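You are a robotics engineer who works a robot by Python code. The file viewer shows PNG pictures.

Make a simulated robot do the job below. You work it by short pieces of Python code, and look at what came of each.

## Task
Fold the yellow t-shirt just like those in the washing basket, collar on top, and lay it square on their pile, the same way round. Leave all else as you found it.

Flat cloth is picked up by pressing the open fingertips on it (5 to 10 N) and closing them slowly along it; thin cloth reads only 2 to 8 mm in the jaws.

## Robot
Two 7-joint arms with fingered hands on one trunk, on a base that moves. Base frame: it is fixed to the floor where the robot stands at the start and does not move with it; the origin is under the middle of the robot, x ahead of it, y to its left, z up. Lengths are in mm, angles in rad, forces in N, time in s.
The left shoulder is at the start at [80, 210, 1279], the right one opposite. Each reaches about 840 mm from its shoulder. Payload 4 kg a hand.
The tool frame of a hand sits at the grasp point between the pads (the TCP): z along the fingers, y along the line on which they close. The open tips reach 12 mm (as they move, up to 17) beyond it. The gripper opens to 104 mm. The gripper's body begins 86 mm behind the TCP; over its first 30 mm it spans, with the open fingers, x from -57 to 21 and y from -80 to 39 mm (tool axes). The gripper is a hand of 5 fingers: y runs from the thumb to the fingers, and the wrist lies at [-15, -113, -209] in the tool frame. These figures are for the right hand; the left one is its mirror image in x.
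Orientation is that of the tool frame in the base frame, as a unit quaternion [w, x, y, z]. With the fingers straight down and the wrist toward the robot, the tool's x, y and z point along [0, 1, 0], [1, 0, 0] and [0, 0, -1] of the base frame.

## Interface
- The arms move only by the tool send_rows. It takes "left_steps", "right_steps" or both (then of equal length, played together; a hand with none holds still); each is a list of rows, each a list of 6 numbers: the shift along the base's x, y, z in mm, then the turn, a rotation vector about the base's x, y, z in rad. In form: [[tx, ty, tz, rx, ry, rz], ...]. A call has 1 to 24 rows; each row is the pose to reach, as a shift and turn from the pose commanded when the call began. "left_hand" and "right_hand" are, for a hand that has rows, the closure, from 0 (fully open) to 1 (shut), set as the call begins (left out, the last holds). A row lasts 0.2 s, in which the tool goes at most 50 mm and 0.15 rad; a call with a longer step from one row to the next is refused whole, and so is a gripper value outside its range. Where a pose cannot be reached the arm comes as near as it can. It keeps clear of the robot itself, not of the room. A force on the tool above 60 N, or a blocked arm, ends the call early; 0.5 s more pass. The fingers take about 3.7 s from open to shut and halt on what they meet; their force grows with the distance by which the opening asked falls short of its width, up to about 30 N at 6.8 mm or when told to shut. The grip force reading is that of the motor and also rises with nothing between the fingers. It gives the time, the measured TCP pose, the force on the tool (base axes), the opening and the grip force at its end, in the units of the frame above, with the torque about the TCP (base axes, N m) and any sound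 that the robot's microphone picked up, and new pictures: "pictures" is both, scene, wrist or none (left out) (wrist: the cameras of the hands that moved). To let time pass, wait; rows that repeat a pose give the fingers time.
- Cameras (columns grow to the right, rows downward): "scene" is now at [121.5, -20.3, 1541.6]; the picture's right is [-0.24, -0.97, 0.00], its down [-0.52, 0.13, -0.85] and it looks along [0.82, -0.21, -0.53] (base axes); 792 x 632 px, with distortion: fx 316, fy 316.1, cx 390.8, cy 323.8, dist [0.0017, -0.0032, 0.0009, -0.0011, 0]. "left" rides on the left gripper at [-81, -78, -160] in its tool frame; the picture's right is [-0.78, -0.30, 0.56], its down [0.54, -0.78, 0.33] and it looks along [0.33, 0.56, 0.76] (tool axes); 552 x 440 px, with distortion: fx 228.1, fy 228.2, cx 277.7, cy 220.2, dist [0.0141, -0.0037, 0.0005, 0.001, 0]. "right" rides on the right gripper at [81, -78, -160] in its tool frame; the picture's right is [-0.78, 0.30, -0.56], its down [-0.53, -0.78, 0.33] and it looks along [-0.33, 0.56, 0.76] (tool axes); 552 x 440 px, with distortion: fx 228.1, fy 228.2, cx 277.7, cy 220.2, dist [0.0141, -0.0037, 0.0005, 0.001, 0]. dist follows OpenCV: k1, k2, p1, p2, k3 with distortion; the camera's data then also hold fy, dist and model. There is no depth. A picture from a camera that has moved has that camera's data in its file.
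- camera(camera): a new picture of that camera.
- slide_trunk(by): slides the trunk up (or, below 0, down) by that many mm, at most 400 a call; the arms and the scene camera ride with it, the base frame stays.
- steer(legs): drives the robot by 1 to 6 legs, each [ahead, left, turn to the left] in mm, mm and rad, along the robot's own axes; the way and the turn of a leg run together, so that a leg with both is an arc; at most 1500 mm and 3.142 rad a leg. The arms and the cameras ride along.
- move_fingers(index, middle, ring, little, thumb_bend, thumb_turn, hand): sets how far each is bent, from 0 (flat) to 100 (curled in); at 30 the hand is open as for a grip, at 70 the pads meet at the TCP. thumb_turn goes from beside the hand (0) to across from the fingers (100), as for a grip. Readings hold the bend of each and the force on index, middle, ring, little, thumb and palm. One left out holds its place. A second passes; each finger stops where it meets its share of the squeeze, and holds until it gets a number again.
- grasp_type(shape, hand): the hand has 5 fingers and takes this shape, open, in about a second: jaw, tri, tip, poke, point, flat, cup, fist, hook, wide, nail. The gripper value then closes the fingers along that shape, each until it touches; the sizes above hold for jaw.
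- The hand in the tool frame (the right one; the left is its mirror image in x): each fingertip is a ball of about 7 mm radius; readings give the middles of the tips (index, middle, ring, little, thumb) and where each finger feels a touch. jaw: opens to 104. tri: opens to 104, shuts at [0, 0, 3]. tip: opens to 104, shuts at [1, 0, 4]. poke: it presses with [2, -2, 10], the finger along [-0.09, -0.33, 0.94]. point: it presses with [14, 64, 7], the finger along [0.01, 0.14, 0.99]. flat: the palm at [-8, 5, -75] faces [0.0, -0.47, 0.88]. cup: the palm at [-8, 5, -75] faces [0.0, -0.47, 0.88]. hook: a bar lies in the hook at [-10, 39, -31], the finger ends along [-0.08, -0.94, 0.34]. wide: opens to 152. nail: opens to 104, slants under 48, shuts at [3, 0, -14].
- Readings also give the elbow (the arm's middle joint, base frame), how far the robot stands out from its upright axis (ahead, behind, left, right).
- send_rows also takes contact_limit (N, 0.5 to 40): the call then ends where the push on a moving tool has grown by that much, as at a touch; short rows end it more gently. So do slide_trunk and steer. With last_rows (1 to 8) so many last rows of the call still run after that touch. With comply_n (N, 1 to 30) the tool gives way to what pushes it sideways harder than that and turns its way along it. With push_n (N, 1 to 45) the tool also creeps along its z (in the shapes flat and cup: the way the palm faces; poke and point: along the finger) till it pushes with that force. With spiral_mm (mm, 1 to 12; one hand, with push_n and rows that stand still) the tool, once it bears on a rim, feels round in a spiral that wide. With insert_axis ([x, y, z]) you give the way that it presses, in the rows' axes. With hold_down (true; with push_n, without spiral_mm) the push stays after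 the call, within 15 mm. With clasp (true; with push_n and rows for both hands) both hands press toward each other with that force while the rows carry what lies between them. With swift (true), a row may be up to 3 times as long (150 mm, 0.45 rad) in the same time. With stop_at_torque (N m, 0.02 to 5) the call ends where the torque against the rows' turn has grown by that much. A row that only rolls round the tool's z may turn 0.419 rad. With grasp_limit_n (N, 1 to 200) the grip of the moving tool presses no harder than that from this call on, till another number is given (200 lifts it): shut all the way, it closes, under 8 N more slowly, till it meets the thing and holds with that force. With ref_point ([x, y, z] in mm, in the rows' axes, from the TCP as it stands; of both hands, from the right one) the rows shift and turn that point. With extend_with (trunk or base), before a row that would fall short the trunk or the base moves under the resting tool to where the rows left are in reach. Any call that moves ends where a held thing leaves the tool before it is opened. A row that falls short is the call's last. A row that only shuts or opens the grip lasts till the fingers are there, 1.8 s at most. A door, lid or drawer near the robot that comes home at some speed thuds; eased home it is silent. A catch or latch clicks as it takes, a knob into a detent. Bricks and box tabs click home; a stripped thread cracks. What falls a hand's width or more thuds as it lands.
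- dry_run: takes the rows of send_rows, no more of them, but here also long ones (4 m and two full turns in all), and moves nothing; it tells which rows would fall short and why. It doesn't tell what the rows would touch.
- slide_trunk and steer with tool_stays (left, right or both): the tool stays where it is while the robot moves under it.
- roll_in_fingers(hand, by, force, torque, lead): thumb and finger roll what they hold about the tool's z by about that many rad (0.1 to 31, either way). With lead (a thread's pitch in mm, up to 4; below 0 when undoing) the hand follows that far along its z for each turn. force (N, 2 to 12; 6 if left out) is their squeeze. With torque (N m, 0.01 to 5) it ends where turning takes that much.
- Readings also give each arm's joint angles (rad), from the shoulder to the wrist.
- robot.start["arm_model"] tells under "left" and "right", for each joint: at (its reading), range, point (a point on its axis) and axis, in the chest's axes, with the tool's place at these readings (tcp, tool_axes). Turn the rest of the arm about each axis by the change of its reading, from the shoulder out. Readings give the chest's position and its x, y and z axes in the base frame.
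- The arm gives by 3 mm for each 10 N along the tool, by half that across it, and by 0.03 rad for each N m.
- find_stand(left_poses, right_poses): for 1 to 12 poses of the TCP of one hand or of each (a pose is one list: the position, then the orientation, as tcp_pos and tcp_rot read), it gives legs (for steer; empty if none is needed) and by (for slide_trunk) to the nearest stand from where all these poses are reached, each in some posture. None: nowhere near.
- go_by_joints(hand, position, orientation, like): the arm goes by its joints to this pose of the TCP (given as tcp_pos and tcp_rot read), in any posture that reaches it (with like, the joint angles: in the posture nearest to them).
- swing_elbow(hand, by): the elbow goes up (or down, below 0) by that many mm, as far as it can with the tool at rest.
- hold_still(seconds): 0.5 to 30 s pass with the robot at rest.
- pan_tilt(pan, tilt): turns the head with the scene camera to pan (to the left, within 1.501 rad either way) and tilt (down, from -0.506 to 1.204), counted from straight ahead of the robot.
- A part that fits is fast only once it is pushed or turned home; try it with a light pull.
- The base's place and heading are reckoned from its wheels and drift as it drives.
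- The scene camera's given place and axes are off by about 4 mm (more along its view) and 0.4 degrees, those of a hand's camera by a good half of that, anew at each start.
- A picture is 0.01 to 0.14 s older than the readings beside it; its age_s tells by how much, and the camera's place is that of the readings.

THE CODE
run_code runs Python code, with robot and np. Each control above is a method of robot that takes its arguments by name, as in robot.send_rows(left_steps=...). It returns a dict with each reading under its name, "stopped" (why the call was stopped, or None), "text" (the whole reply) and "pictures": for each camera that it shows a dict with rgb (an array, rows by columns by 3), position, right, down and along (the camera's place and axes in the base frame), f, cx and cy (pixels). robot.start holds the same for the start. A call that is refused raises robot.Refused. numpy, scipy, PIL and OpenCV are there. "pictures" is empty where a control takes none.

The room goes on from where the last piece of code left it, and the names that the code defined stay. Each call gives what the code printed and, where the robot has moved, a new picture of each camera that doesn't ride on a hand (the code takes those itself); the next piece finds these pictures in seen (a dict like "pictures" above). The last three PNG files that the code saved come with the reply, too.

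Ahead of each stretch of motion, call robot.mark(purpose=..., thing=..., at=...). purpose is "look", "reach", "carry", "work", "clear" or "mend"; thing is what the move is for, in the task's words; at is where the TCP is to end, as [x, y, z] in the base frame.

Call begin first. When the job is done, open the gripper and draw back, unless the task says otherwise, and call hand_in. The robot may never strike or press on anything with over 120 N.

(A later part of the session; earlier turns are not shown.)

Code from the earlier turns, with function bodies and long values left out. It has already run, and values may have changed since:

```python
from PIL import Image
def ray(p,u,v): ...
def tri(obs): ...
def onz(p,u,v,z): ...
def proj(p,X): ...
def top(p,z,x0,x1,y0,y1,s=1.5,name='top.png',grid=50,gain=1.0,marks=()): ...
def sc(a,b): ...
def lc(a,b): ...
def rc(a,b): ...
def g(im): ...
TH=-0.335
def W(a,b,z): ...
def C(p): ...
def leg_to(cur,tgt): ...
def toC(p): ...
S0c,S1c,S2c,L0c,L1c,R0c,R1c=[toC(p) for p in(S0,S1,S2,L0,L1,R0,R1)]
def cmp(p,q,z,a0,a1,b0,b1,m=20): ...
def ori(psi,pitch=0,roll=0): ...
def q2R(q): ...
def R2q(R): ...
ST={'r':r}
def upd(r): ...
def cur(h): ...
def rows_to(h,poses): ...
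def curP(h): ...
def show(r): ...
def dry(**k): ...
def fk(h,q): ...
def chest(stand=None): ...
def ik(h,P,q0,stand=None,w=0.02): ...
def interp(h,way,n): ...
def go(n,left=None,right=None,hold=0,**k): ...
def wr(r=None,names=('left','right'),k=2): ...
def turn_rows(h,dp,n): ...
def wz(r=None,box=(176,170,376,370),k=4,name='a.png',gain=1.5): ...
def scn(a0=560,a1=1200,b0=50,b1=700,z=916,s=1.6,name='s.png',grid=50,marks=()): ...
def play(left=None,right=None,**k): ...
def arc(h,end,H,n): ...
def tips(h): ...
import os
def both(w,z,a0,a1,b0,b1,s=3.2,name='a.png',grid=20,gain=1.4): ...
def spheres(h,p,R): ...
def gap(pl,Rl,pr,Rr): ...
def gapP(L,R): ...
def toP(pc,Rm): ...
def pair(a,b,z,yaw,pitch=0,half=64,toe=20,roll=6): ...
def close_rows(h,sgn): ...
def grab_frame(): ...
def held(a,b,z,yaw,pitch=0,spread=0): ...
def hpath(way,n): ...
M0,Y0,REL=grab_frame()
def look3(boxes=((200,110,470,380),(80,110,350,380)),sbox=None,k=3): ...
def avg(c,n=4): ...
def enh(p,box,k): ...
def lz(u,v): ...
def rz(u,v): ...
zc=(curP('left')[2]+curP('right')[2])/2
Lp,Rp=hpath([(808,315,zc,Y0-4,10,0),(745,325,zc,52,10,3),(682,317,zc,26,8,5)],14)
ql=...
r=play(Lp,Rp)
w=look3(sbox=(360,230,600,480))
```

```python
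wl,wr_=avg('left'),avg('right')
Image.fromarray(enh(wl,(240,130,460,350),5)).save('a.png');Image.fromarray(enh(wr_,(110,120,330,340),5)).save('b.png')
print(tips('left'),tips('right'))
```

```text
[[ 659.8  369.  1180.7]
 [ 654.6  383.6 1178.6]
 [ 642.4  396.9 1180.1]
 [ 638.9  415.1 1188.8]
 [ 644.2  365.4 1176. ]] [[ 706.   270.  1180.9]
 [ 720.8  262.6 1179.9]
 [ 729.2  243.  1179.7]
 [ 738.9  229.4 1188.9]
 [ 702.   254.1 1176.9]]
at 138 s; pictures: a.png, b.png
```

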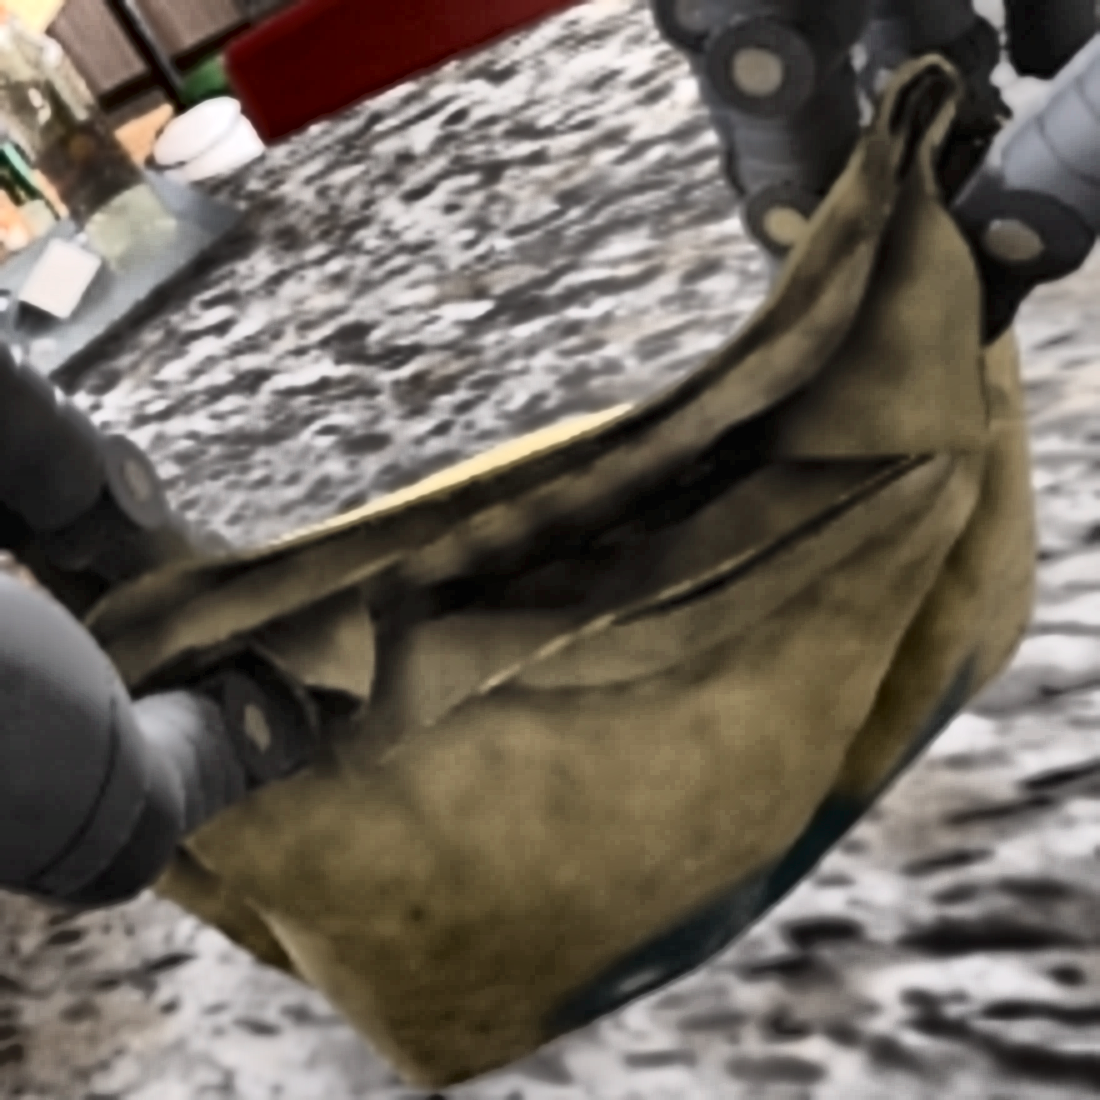

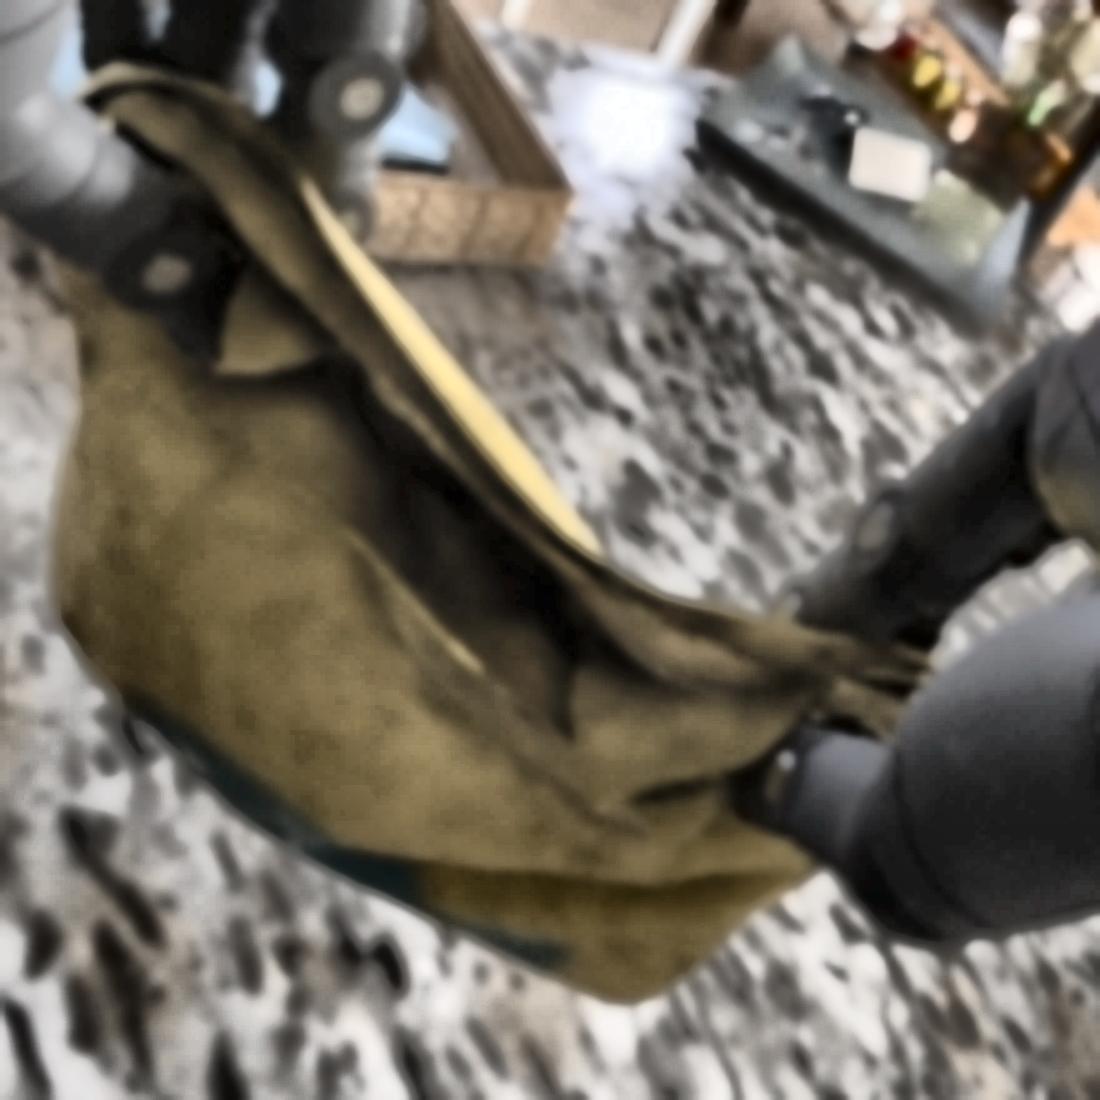

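```python
t=W(250,826,0)
leg=leg_to(ST['r']['robot x, y, heading'],(t[0],t[1],TH));print(leg)
r=robot.steer(legs=[leg],contact_limit=25);show(r);print(r['robot x, y, heading'],C(np.r_[r['robot x, y, heading'][:2],0]),r['left_fingertips'],r['right_fingertips'])
w=look3(sbox=(340,220,600,480))
wr(None);
```

```text
[138.6474038059872, 701.8740548835046, -0.454]
t 152.5 stopped None
left [ 712.8  890.4 1183.4   -5.3   23.4   -8.2] F [0.0, -0.8, 0.5] w 0.0 gf 30.7 ff [0.1, 0.0, 0.0, 0.0, 0.0, 0.0] elb [ 403.2  980.  1056. ]
right [ 714.1  765.5 1183.1   20.5   18.8    8.8] F [1.7, 0.4, 1.0] w 0.0 gf 30.0 ff [0.0, 0.0, 0.0, 0.0, 0.0, 0.0] elb [ 475.7  519.3 1092. ]
[508.4, 691.3, -0.318] [252.9 820.    0. ] [[-5.8, 2.7, 4.6], [9.8, 1.2, 4.2], [25.7, -4.7, -2.3], [42.9, 1.4, -11.7], [-5.5, -13.5, 3.2]] [[7.0, 3.6, 5.2], [-9.0, 8.1, 5.4], [-28.1, 0.4, 0.0], [-42.9, 0.7, -12.1], [-1.1, -11.1, 3.2]]
at 157 s; pictures: scene, b.png, left.png, right.png
```

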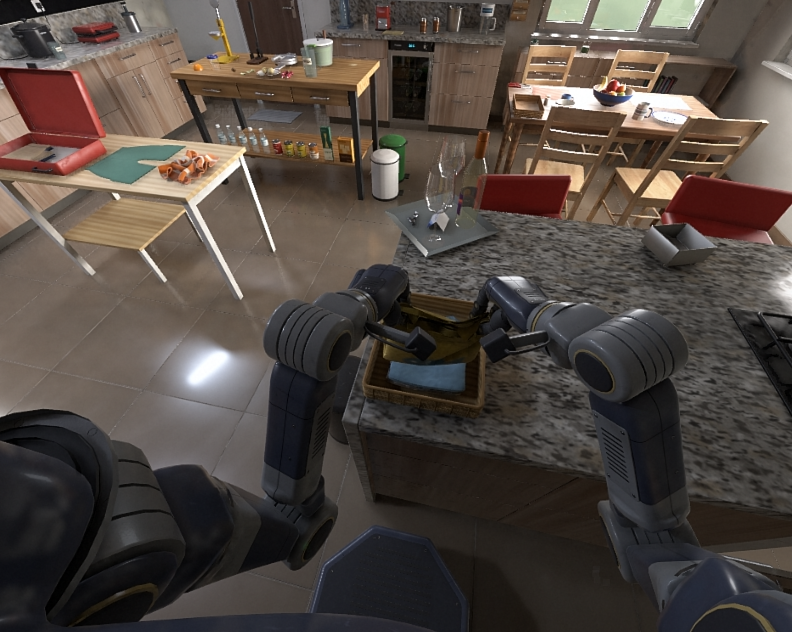

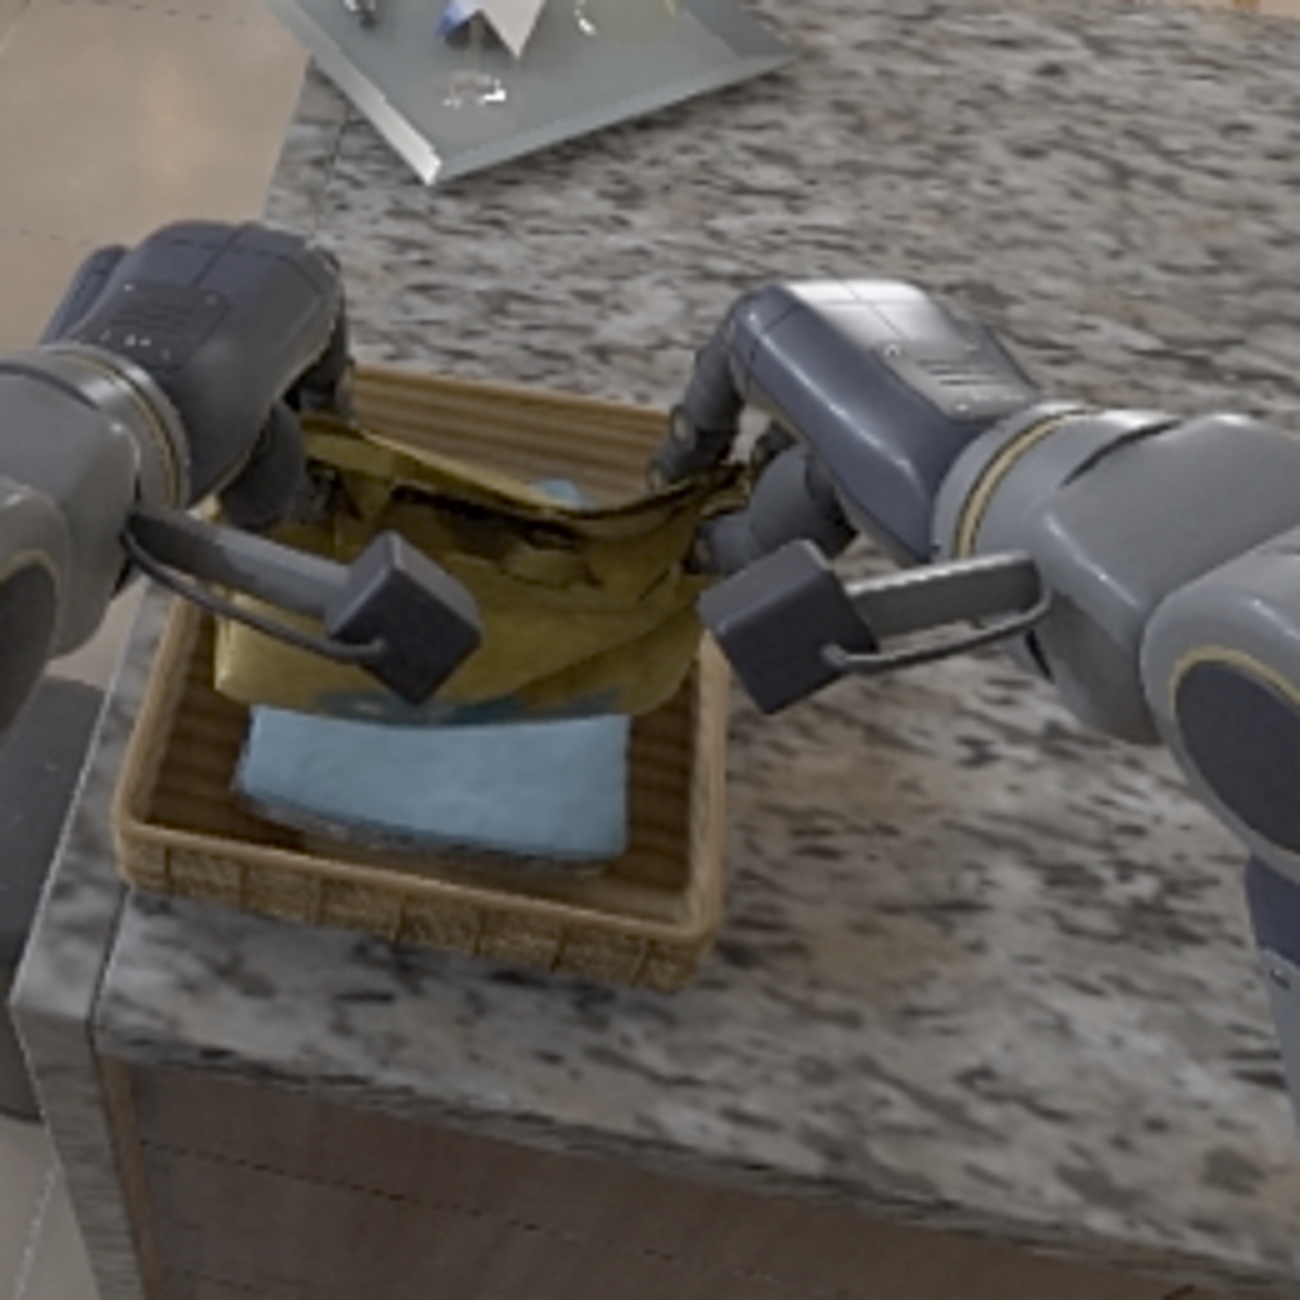

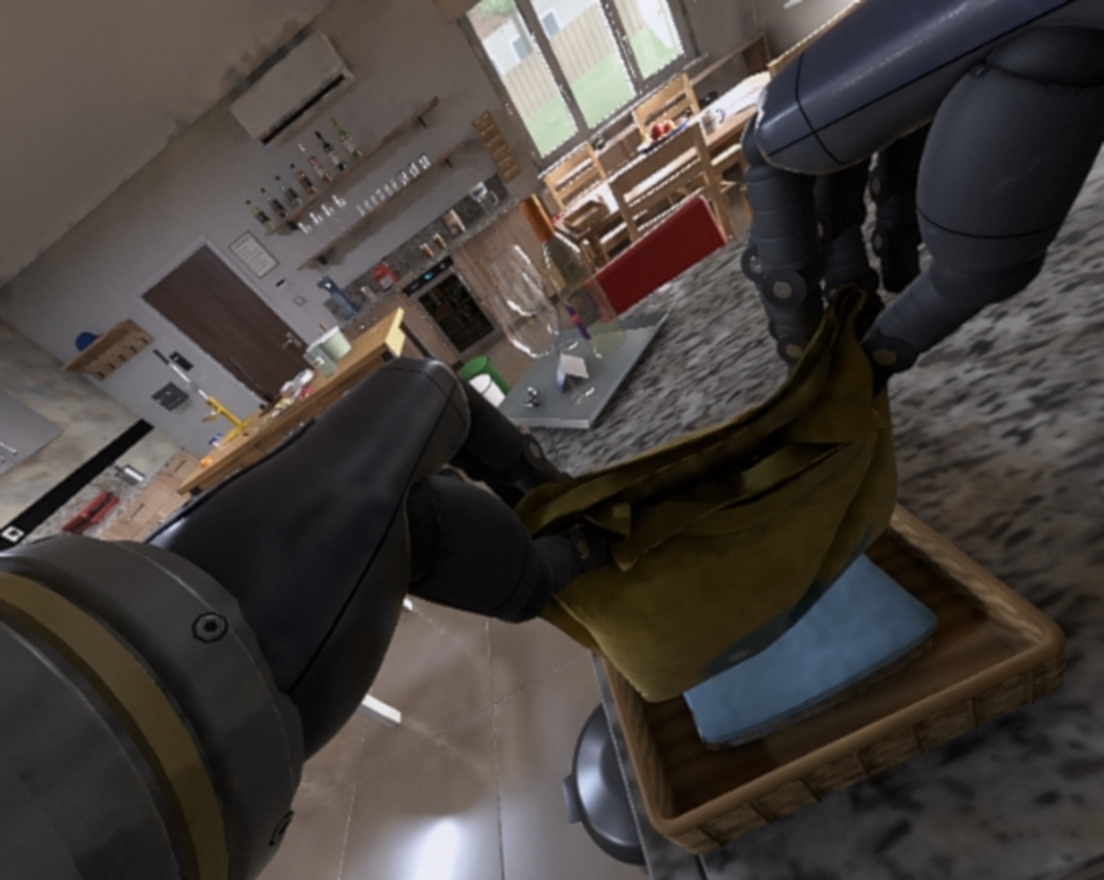

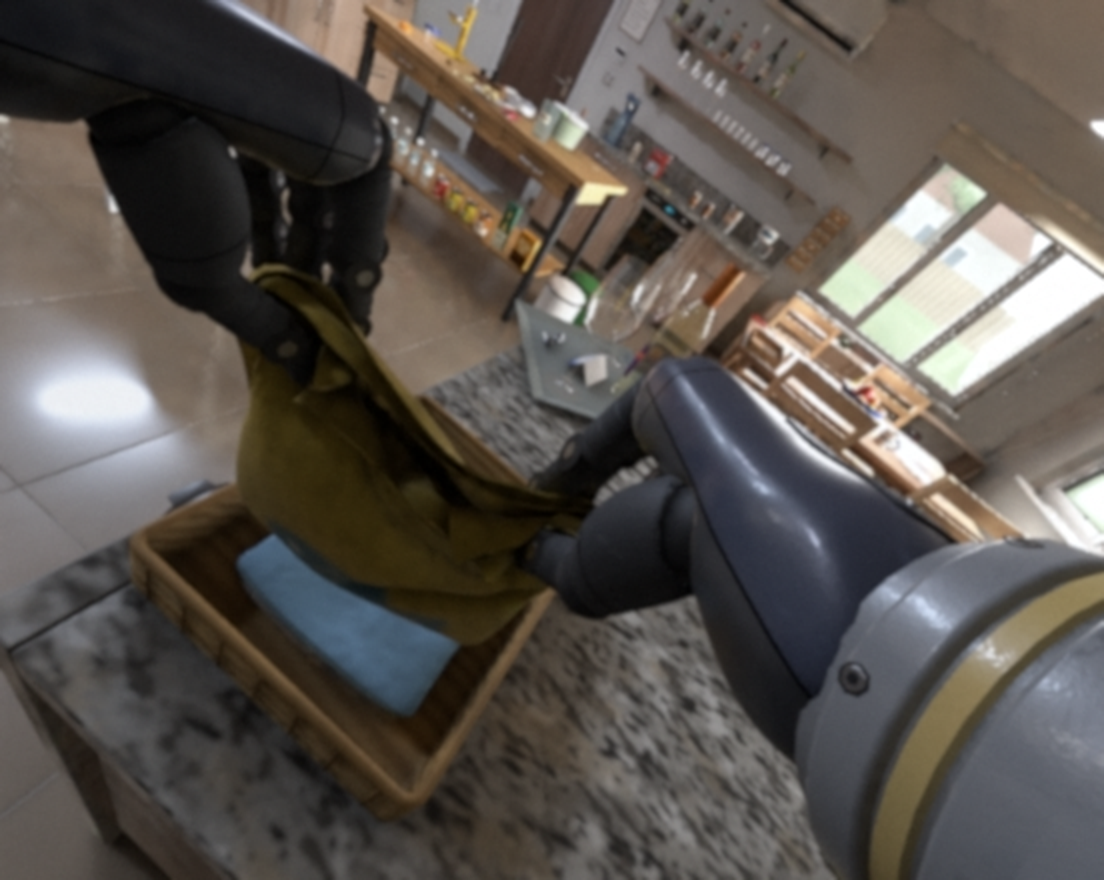

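```python
wl,wr_=avg('left'),avg('right');sc_=avg('scene');sc_['position']=sc_['position']+np.array([8.,-1,0])
def l2(u,v): return (wl,u/2-.5,v/2-.5)
def r2(u,v): return (wr_,u/2-.5,v/2-.5)
def s5(u,v): return (sc_,340+u/5-.5,220+v/5-.5)
print('pile near-left',tri([l2(703,742),r2(237,566),s5(238,788)]),'near-right',tri([l2(936,624),r2(409,714),s5(624,853)]))
print('rim NL',tri([l2(668,835),r2(133,543),s5(117,822)]),'rim NR',tri([l2(1060,636),r2(412,802),s5(715,935)]))
print('bundle bottom L',tri([l2(655,701),r2(243,500),s5(220,695)]),'R',tri([l2(888,525),r2(478,643),s5(680,690)]))
ims=[]
for p in(sc_,wl,wr_):
    top(p,955,630,990,680,980,1.8,'t.png',grid=20,gain=1.6);ims.append(np.array(Image.open('t.png')))
os.remove('t.png');Image.fromarray(np.hstack(ims)).save('a.png')
S2d=dict(S2c);S2d['position']=S2c['position']+np.array([8.,-1,0])
top(S2d,955,630,990,680,980,2.5,'b.png',grid=20,gain=1.6);
```

```text
pile near-left (array([719.8, 920.2, 931.7]), [4.0, 4.1, 1.0]) near-right (array([723.3, 745. , 935.2]), [0.4, 0.9, 1.3])
rim NL (array([676.2, 961.7, 958.4]), [0.7, 2.4, 2.9]) rim NR (array([680.3, 710.2, 960.8]), [1.5, 2.4, 2.3])
bundle bottom L (array([ 719.2,  925.3, 1012.1]), [2.9, 2.4, 0.8]) R (array([ 750.7,  742.6, 1021.8]), [4.1, 1.7, 5.5])
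at 161 s; pictures: a.png, b.png
```

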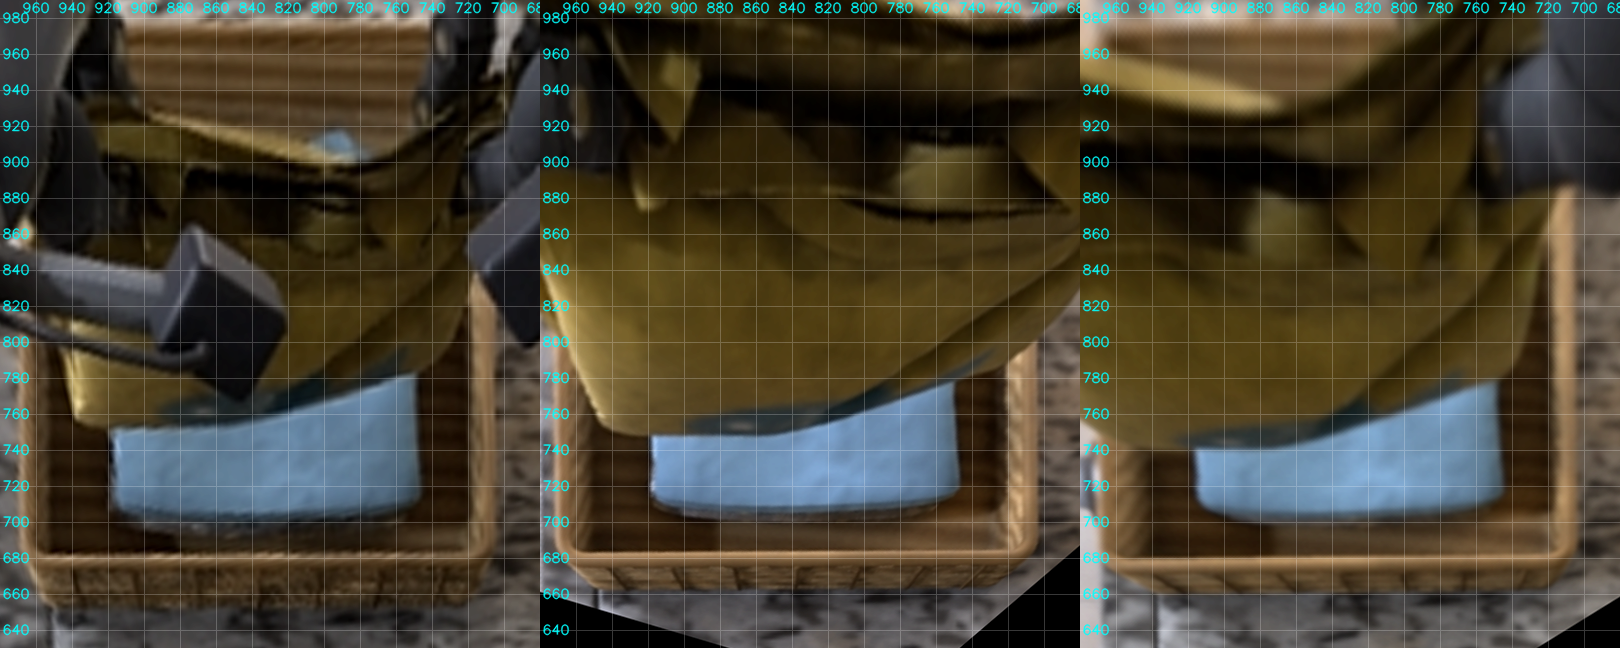

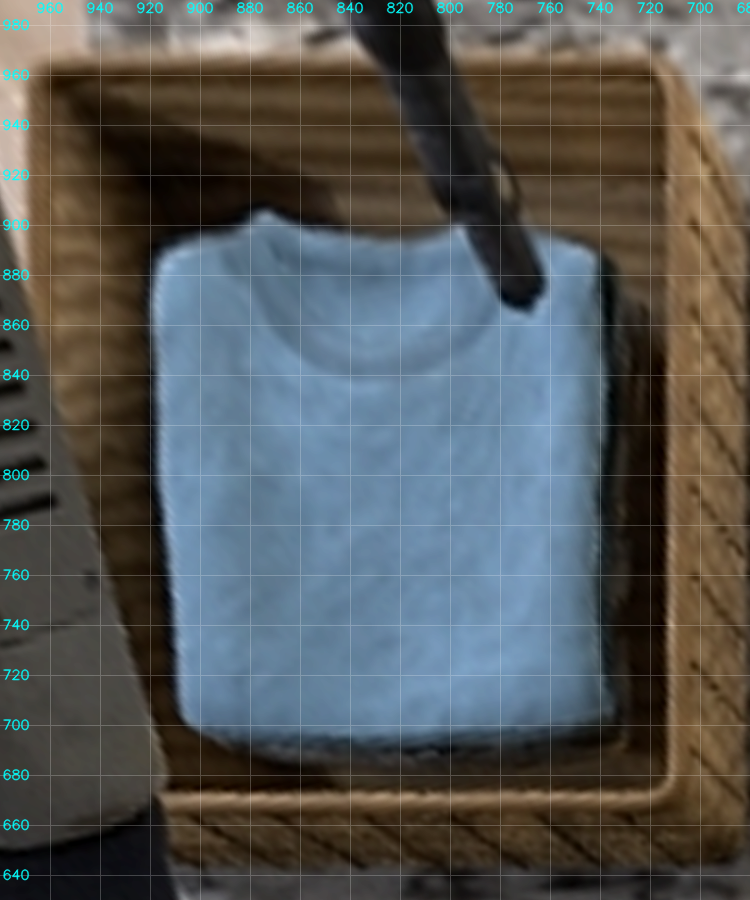

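```python
robot.mark(purpose='carry',thing='folded yellow t-shirt onto the pile in the washing basket',at=W(880,770,975).tolist())
Lc,Rc_=curP('left'),curP('right');m=(Lc+Rc_)/2
way=[(m[0],m[1],m[2],0.6,8,5),(698,829,1150,0.8,5,5),(699,830,1124,1,2,4),(722,830,1108,1,-3,3),(765,831,1092,1,-10,3),(808,832,1062,1,-17,3),(845,833,1022,1,-23,3),(868,834,992,1,-27,3),(878,834,977,1,-28,3)]
Lp,Rp=hpath(way,24)
print(np.round(Lp[0],1),Lc,np.round(Rp[0],1),Rc_)
dry(left=Lp,right=Rp)
r=play(Lp,Rp,pictures='wrist');print(tips('left'),tips('right'))
w=wr(r);S20=scn(630,1020,660,1010,z=960,s=3,grid=20)
```

```text
[ 709.8  890.5 1176.9   -5.7   22.8   -8.2] [ 712.8  890.4 1183.4   -5.3   23.4   -8.2] [ 711.2  765.8 1176.9   20.1   18.7    9.1] [ 714.1  765.5 1183.1   20.5   18.8    8.8]
every row is in reach
left fingertips at the last pose, as now bent (base frame): [[1121.0, 549.0, 973.0], [1125.0, 564.0, 970.0], [1127.0, 582.0, 974.0], [1143.0, 595.0, 979.0], [1107.0, 556.0, 978.0]]
right fingertips at the last pose, as now bent (base frame): [[1088.0, 449.0, 974.0], [1091.0, 434.0, 967.0], [1084.0, 414.0, 967.0], [1085.0, 396.0, 973.0], [1073.0, 440.0, 977.0]]
t 166.4 stopped None
left [876.4 893.8 978.4  -5.  -12.3 -11.8] F [0.7, -0.6, 5.1] w 0.0 gf 30.2 ff [0.0, 0.1, 0.0, 0.1, 0.1, 0.0] elb [ 522.   964.2 1118. ]
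right [878.3 773.9 978.9  20.1 -14.5  20.5] F [-2.1, 1.0, 5.3] w 0.0 gf 30.0 ff [0.0, 0.0, 0.0, 0.1, 0.0, 0.0] elb [ 570.4  560.7 1156. ]
[[877.7 887.  974.6]
 [877.  902.5 972.2]
 [873.4 919.8 976.5]
 [882.2 937.9 980.7]
 [862.9 889.7 979. ]] [[878.6 782.8 977.8]
 [886.  769.7 968.9]
 [885.7 748.2 969.9]
 [893.3 732.1 975.2]
 [867.5 769.4 978.3]]
at 168 s; pictures: scene, left.png, right.png, s.png
```

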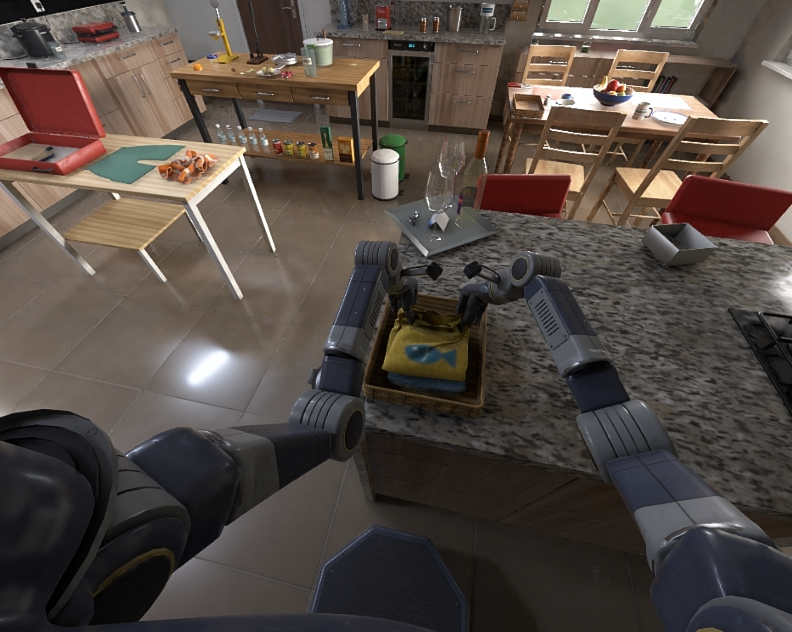

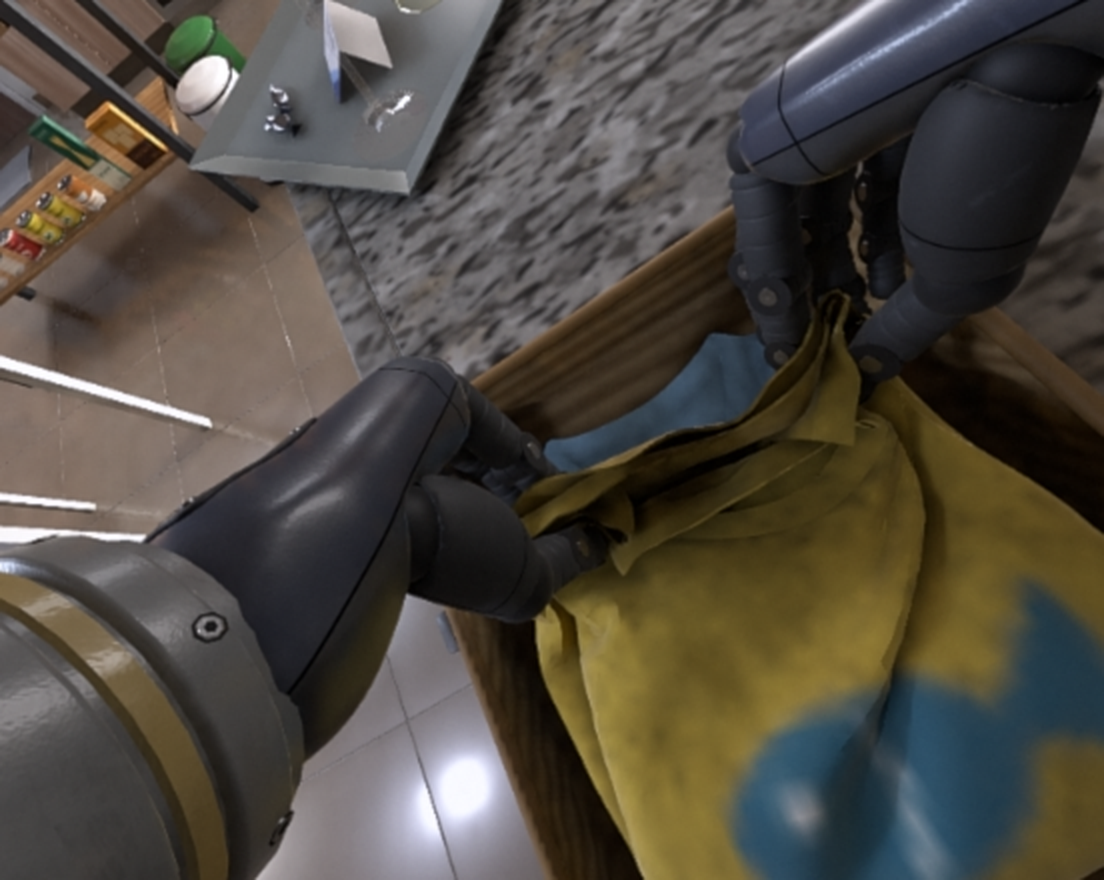

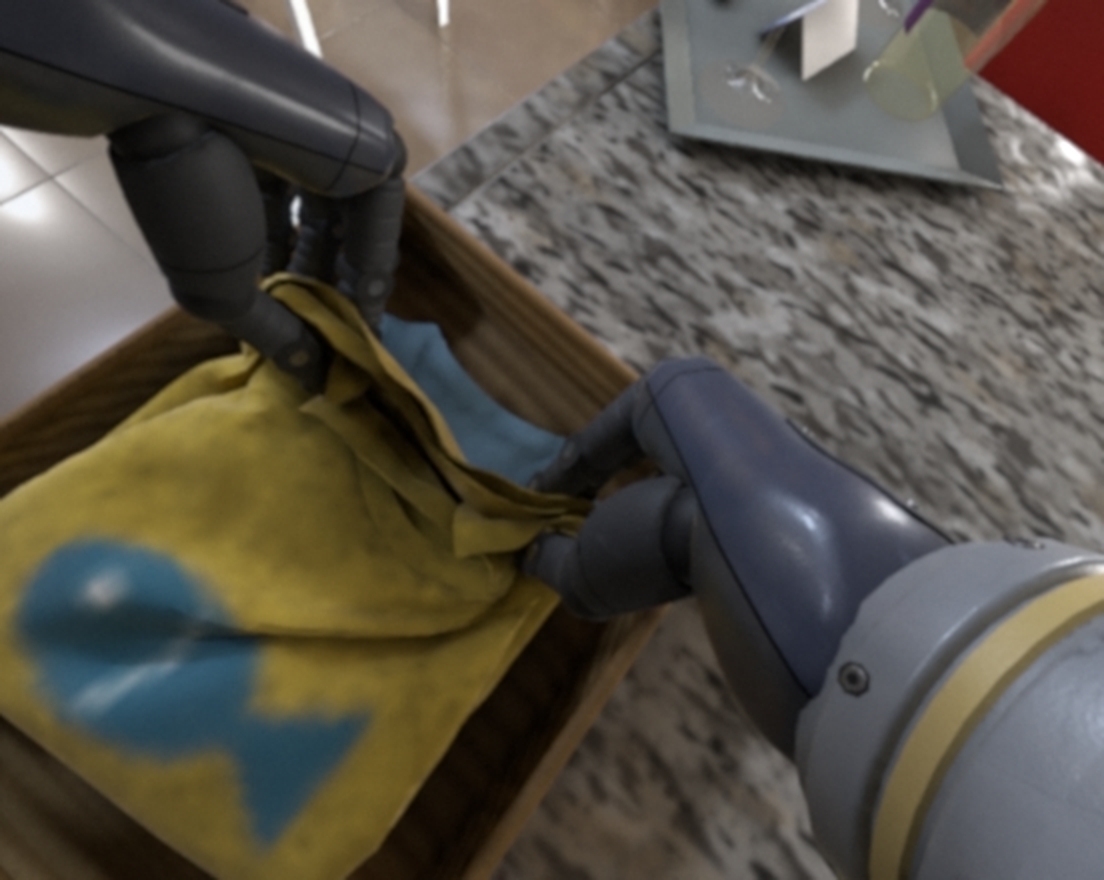

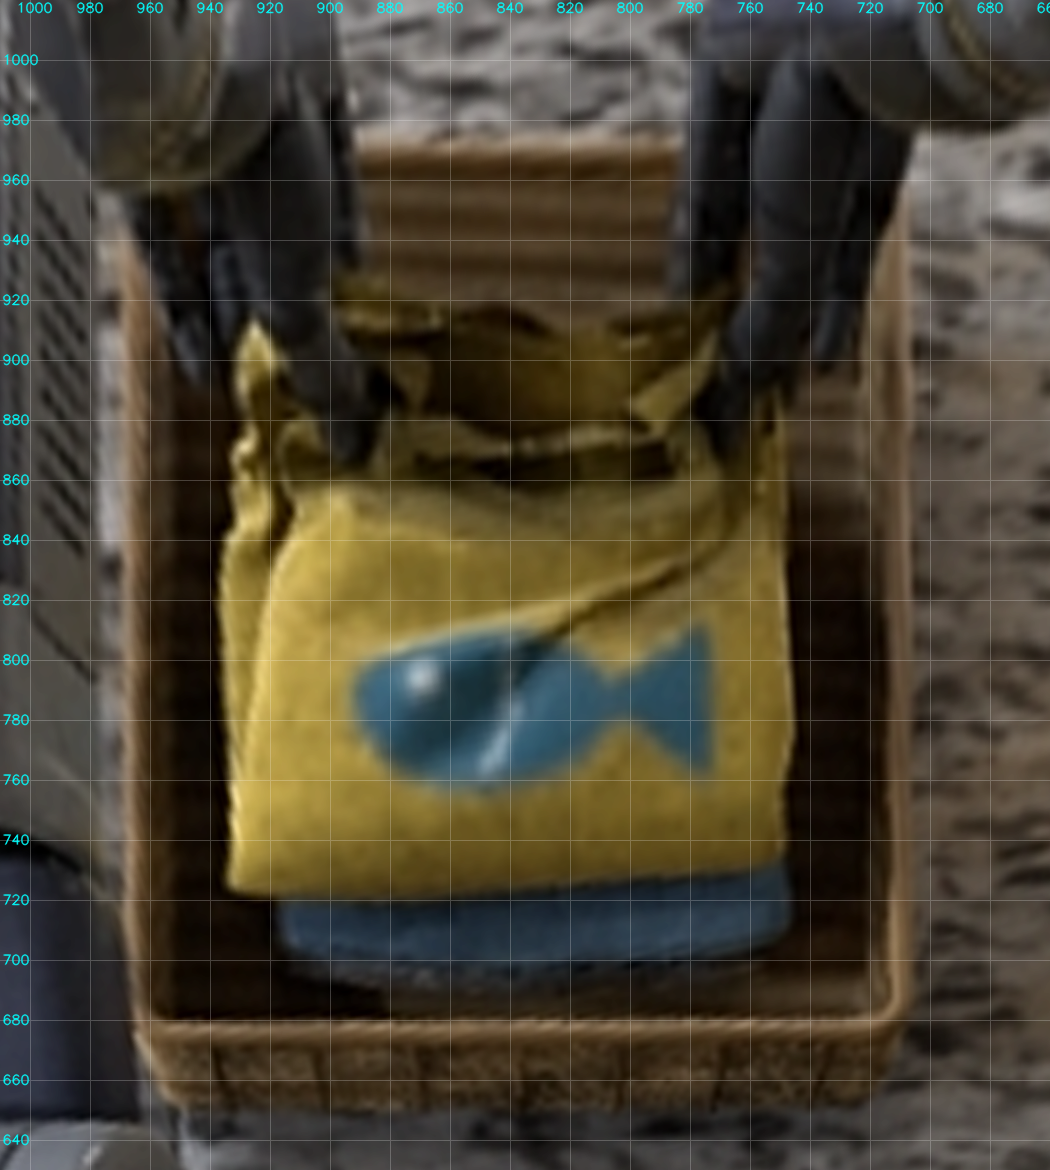

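```python
wl,wr_=avg('left'),avg('right');sc_=avg('scene');sc_['position']=sc_['position']+np.array([8.,-1,0])
print('neckL',tri([l2(624,574),r2(303,410)]),'neckR',tri([l2(868,420),r2(482,562)]))
print('eye',tri([l2(803,810),r2(102,592)]),'tail top',tri([l2(1030,582),r2(377,712)]),'flapR',tri([l2(853,445),r2(457,555)]))
print('blue neck R',onz(*l2(712,333),955),'blue neck L',onz(*r2(436,324),955))
Image.fromarray(enh(wl,(230,130,552,440),4)).save('a.png');Image.fromarray(enh(wr_,(0,130,322,440),4)).save('b.png')
Image.fromarray(enh(sc_,(360,290,500,420),8)).save('c.png')
```

```text
neckL (array([847.2, 882.4, 977.3]), [1.2, 1.2]) neckR (array([850.2, 784.4, 997.9]), [0.9, 0.9])
eye (array([766.9, 866.9, 997.1]), [1.4, 1.4]) tail top (array([790.6, 777. , 987.3]), [0.2, 0.2]) flapR (array([845.9, 792.8, 997.3]), [0.7, 0.7])
blue neck R [925.6 793.1 955. ] blue neck L [921.6 884.6 955. ]
at 176 s; pictures: a.png, b.png, c.png
```

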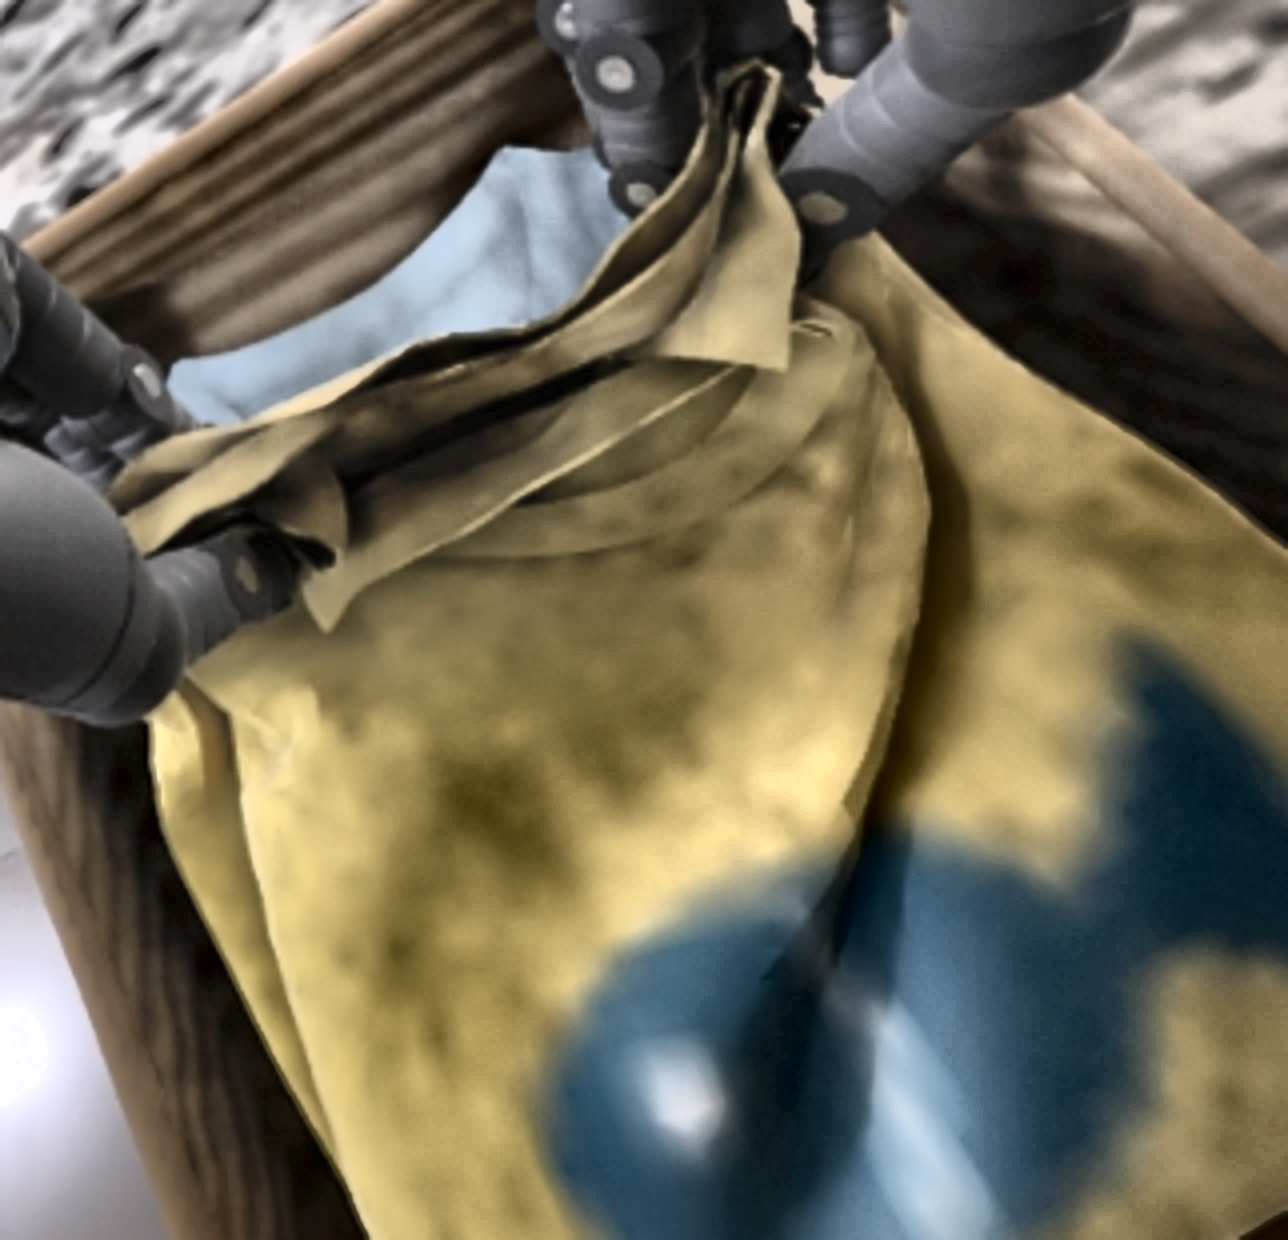

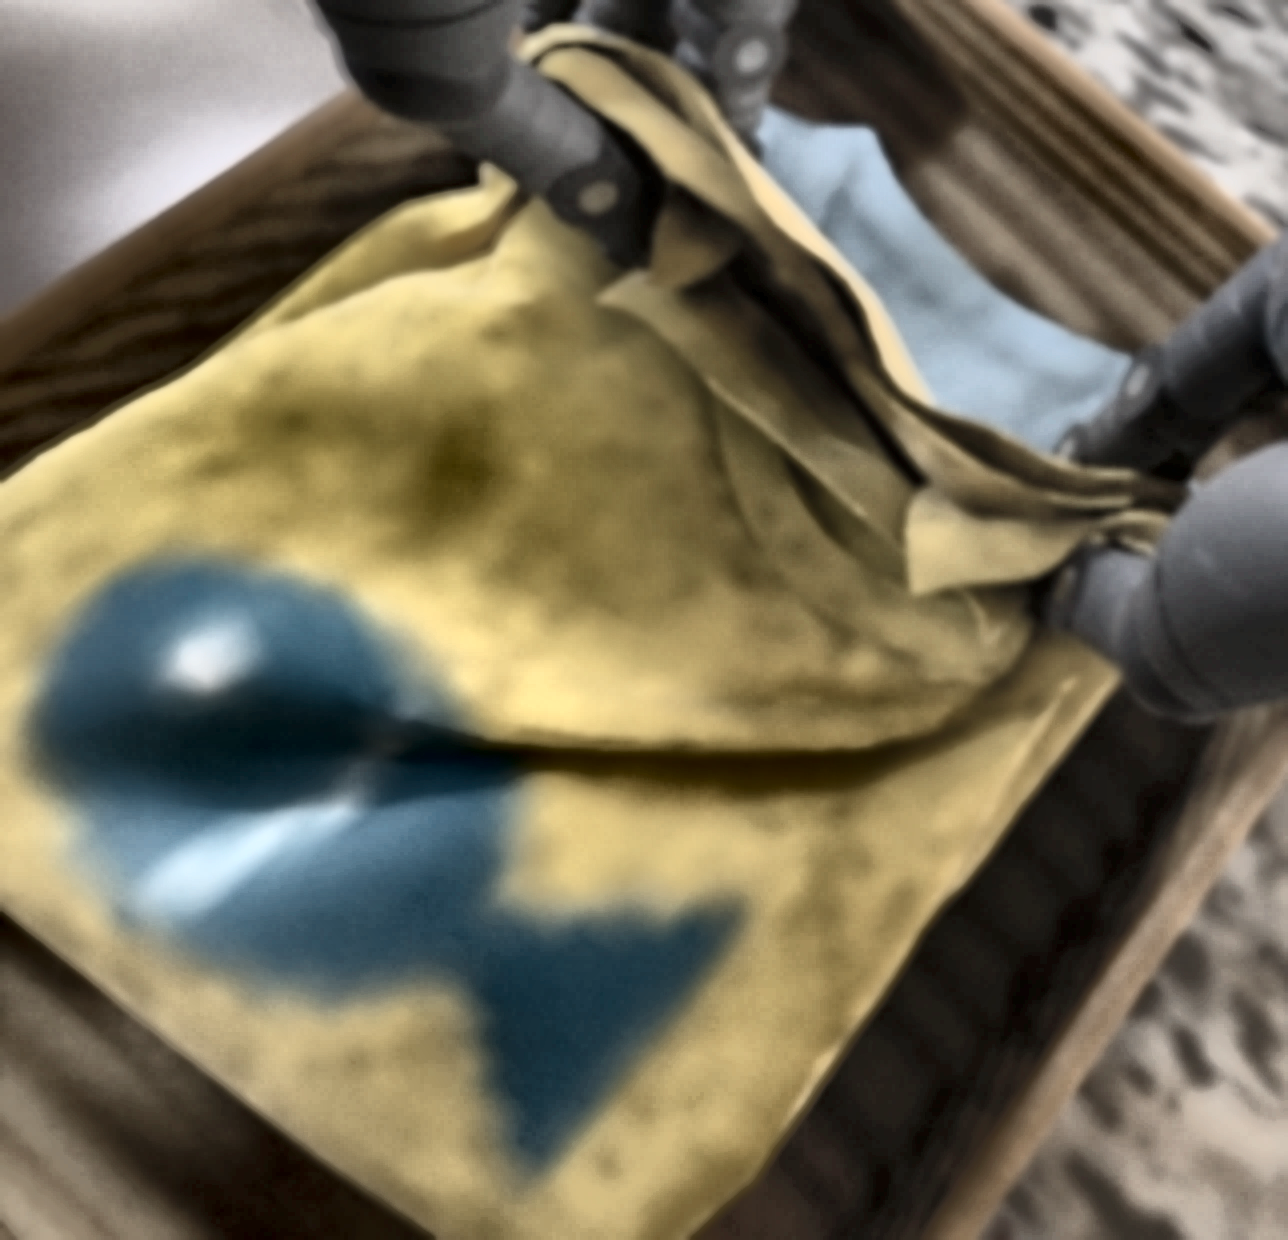

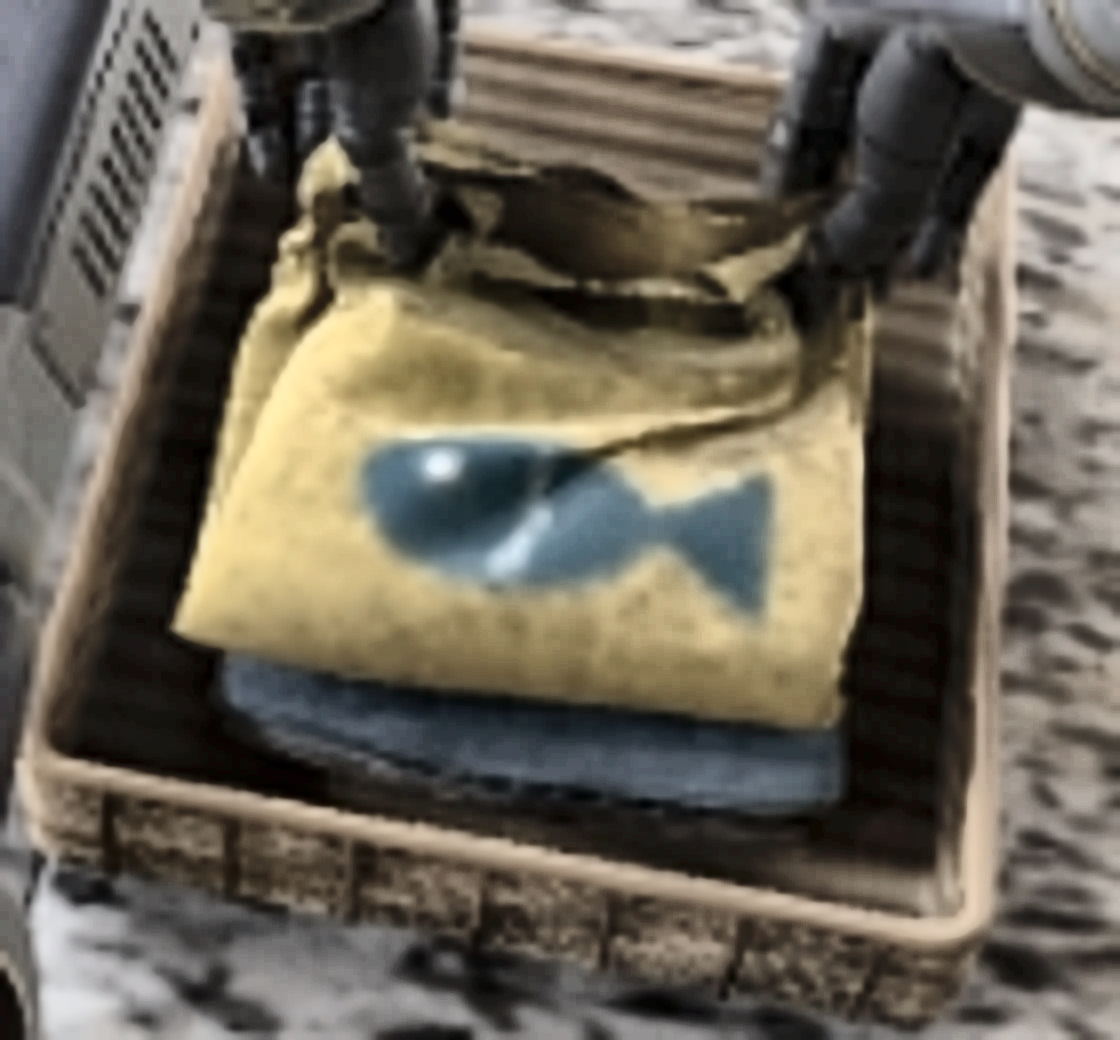

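```python
robot.mark(purpose='clear',thing='yellow t-shirt on the pile',at=W(930,765,1030).tolist())
W_=[(880,980,-26,3),(883,981,-24,3),(886,981,-22,3),(889,982,-20,3),(892,982,-18,4),(896,982,-16,4),(901,982,-14,5),(908,982,-13,5),(917,982,-12,6),(927,983,-11,7),(937,985,-10,8),(946,988,-10,9),(950,1000,-10,10),(944,1020,-10,12),(925,1040,-10,14),(900,1050,-10,16)]
H=[held(a,835,z,1,p,s) for a,z,p,s in W_];Lp=[h[0] for h in H];Rp=[h[1] for h in H]
print([gapP(*h)[0] for h in H]);dry(left=Lp,right=Rp)
r=play(Lp,Rp,left_hand=.62,right_hand=.62,pictures='wrist')
w=wr(r);S21=scn(630,1020,660,1010,z=965,s=3,grid=20)
```

```text
[25, 25, 25, 25, 27, 27, 29, 29, 31, 33, 35, 37, 39, 43, 47, 51]
every row is in reach
left fingertips at the last pose, as now bent (base frame): [[1148.0, 555.0, 1045.0], [1153.0, 570.0, 1042.0], [1154.0, 588.0, 1045.0], [1167.0, 602.0, 1052.0], [1134.0, 562.0, 1045.0]]
right fingertips at the last pose, as now bent (base frame): [[1106.0, 429.0, 1046.0], [1111.0, 414.0, 1041.0], [1103.0, 394.0, 1041.0], [1104.0, 377.0, 1049.0], [1091.0, 420.0, 1044.0]]
t 180.7 stopped None
left [ 898.8  908.7 1048.7   -4.9    5.5  -10.1] F [-0.7, 1.0, 1.6] w 37.6 gf 0.1 ff [0.0, 0.0, 0.0, 0.0, 0.0, 0.0] elb [ 501.4  965.5 1103. ]
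right [ 902.1  760.8 1048.2   19.     1.9   15.2] F [-0.9, -1.0, 0.9] w 40.3 gf 0.1 ff [0.1, 0.0, 0.1, 0.2, 0.1, 0.1] elb [ 551.4  532.9 1145. ]
at 181 s; pictures: scene, left.png, right.png, s.png
```

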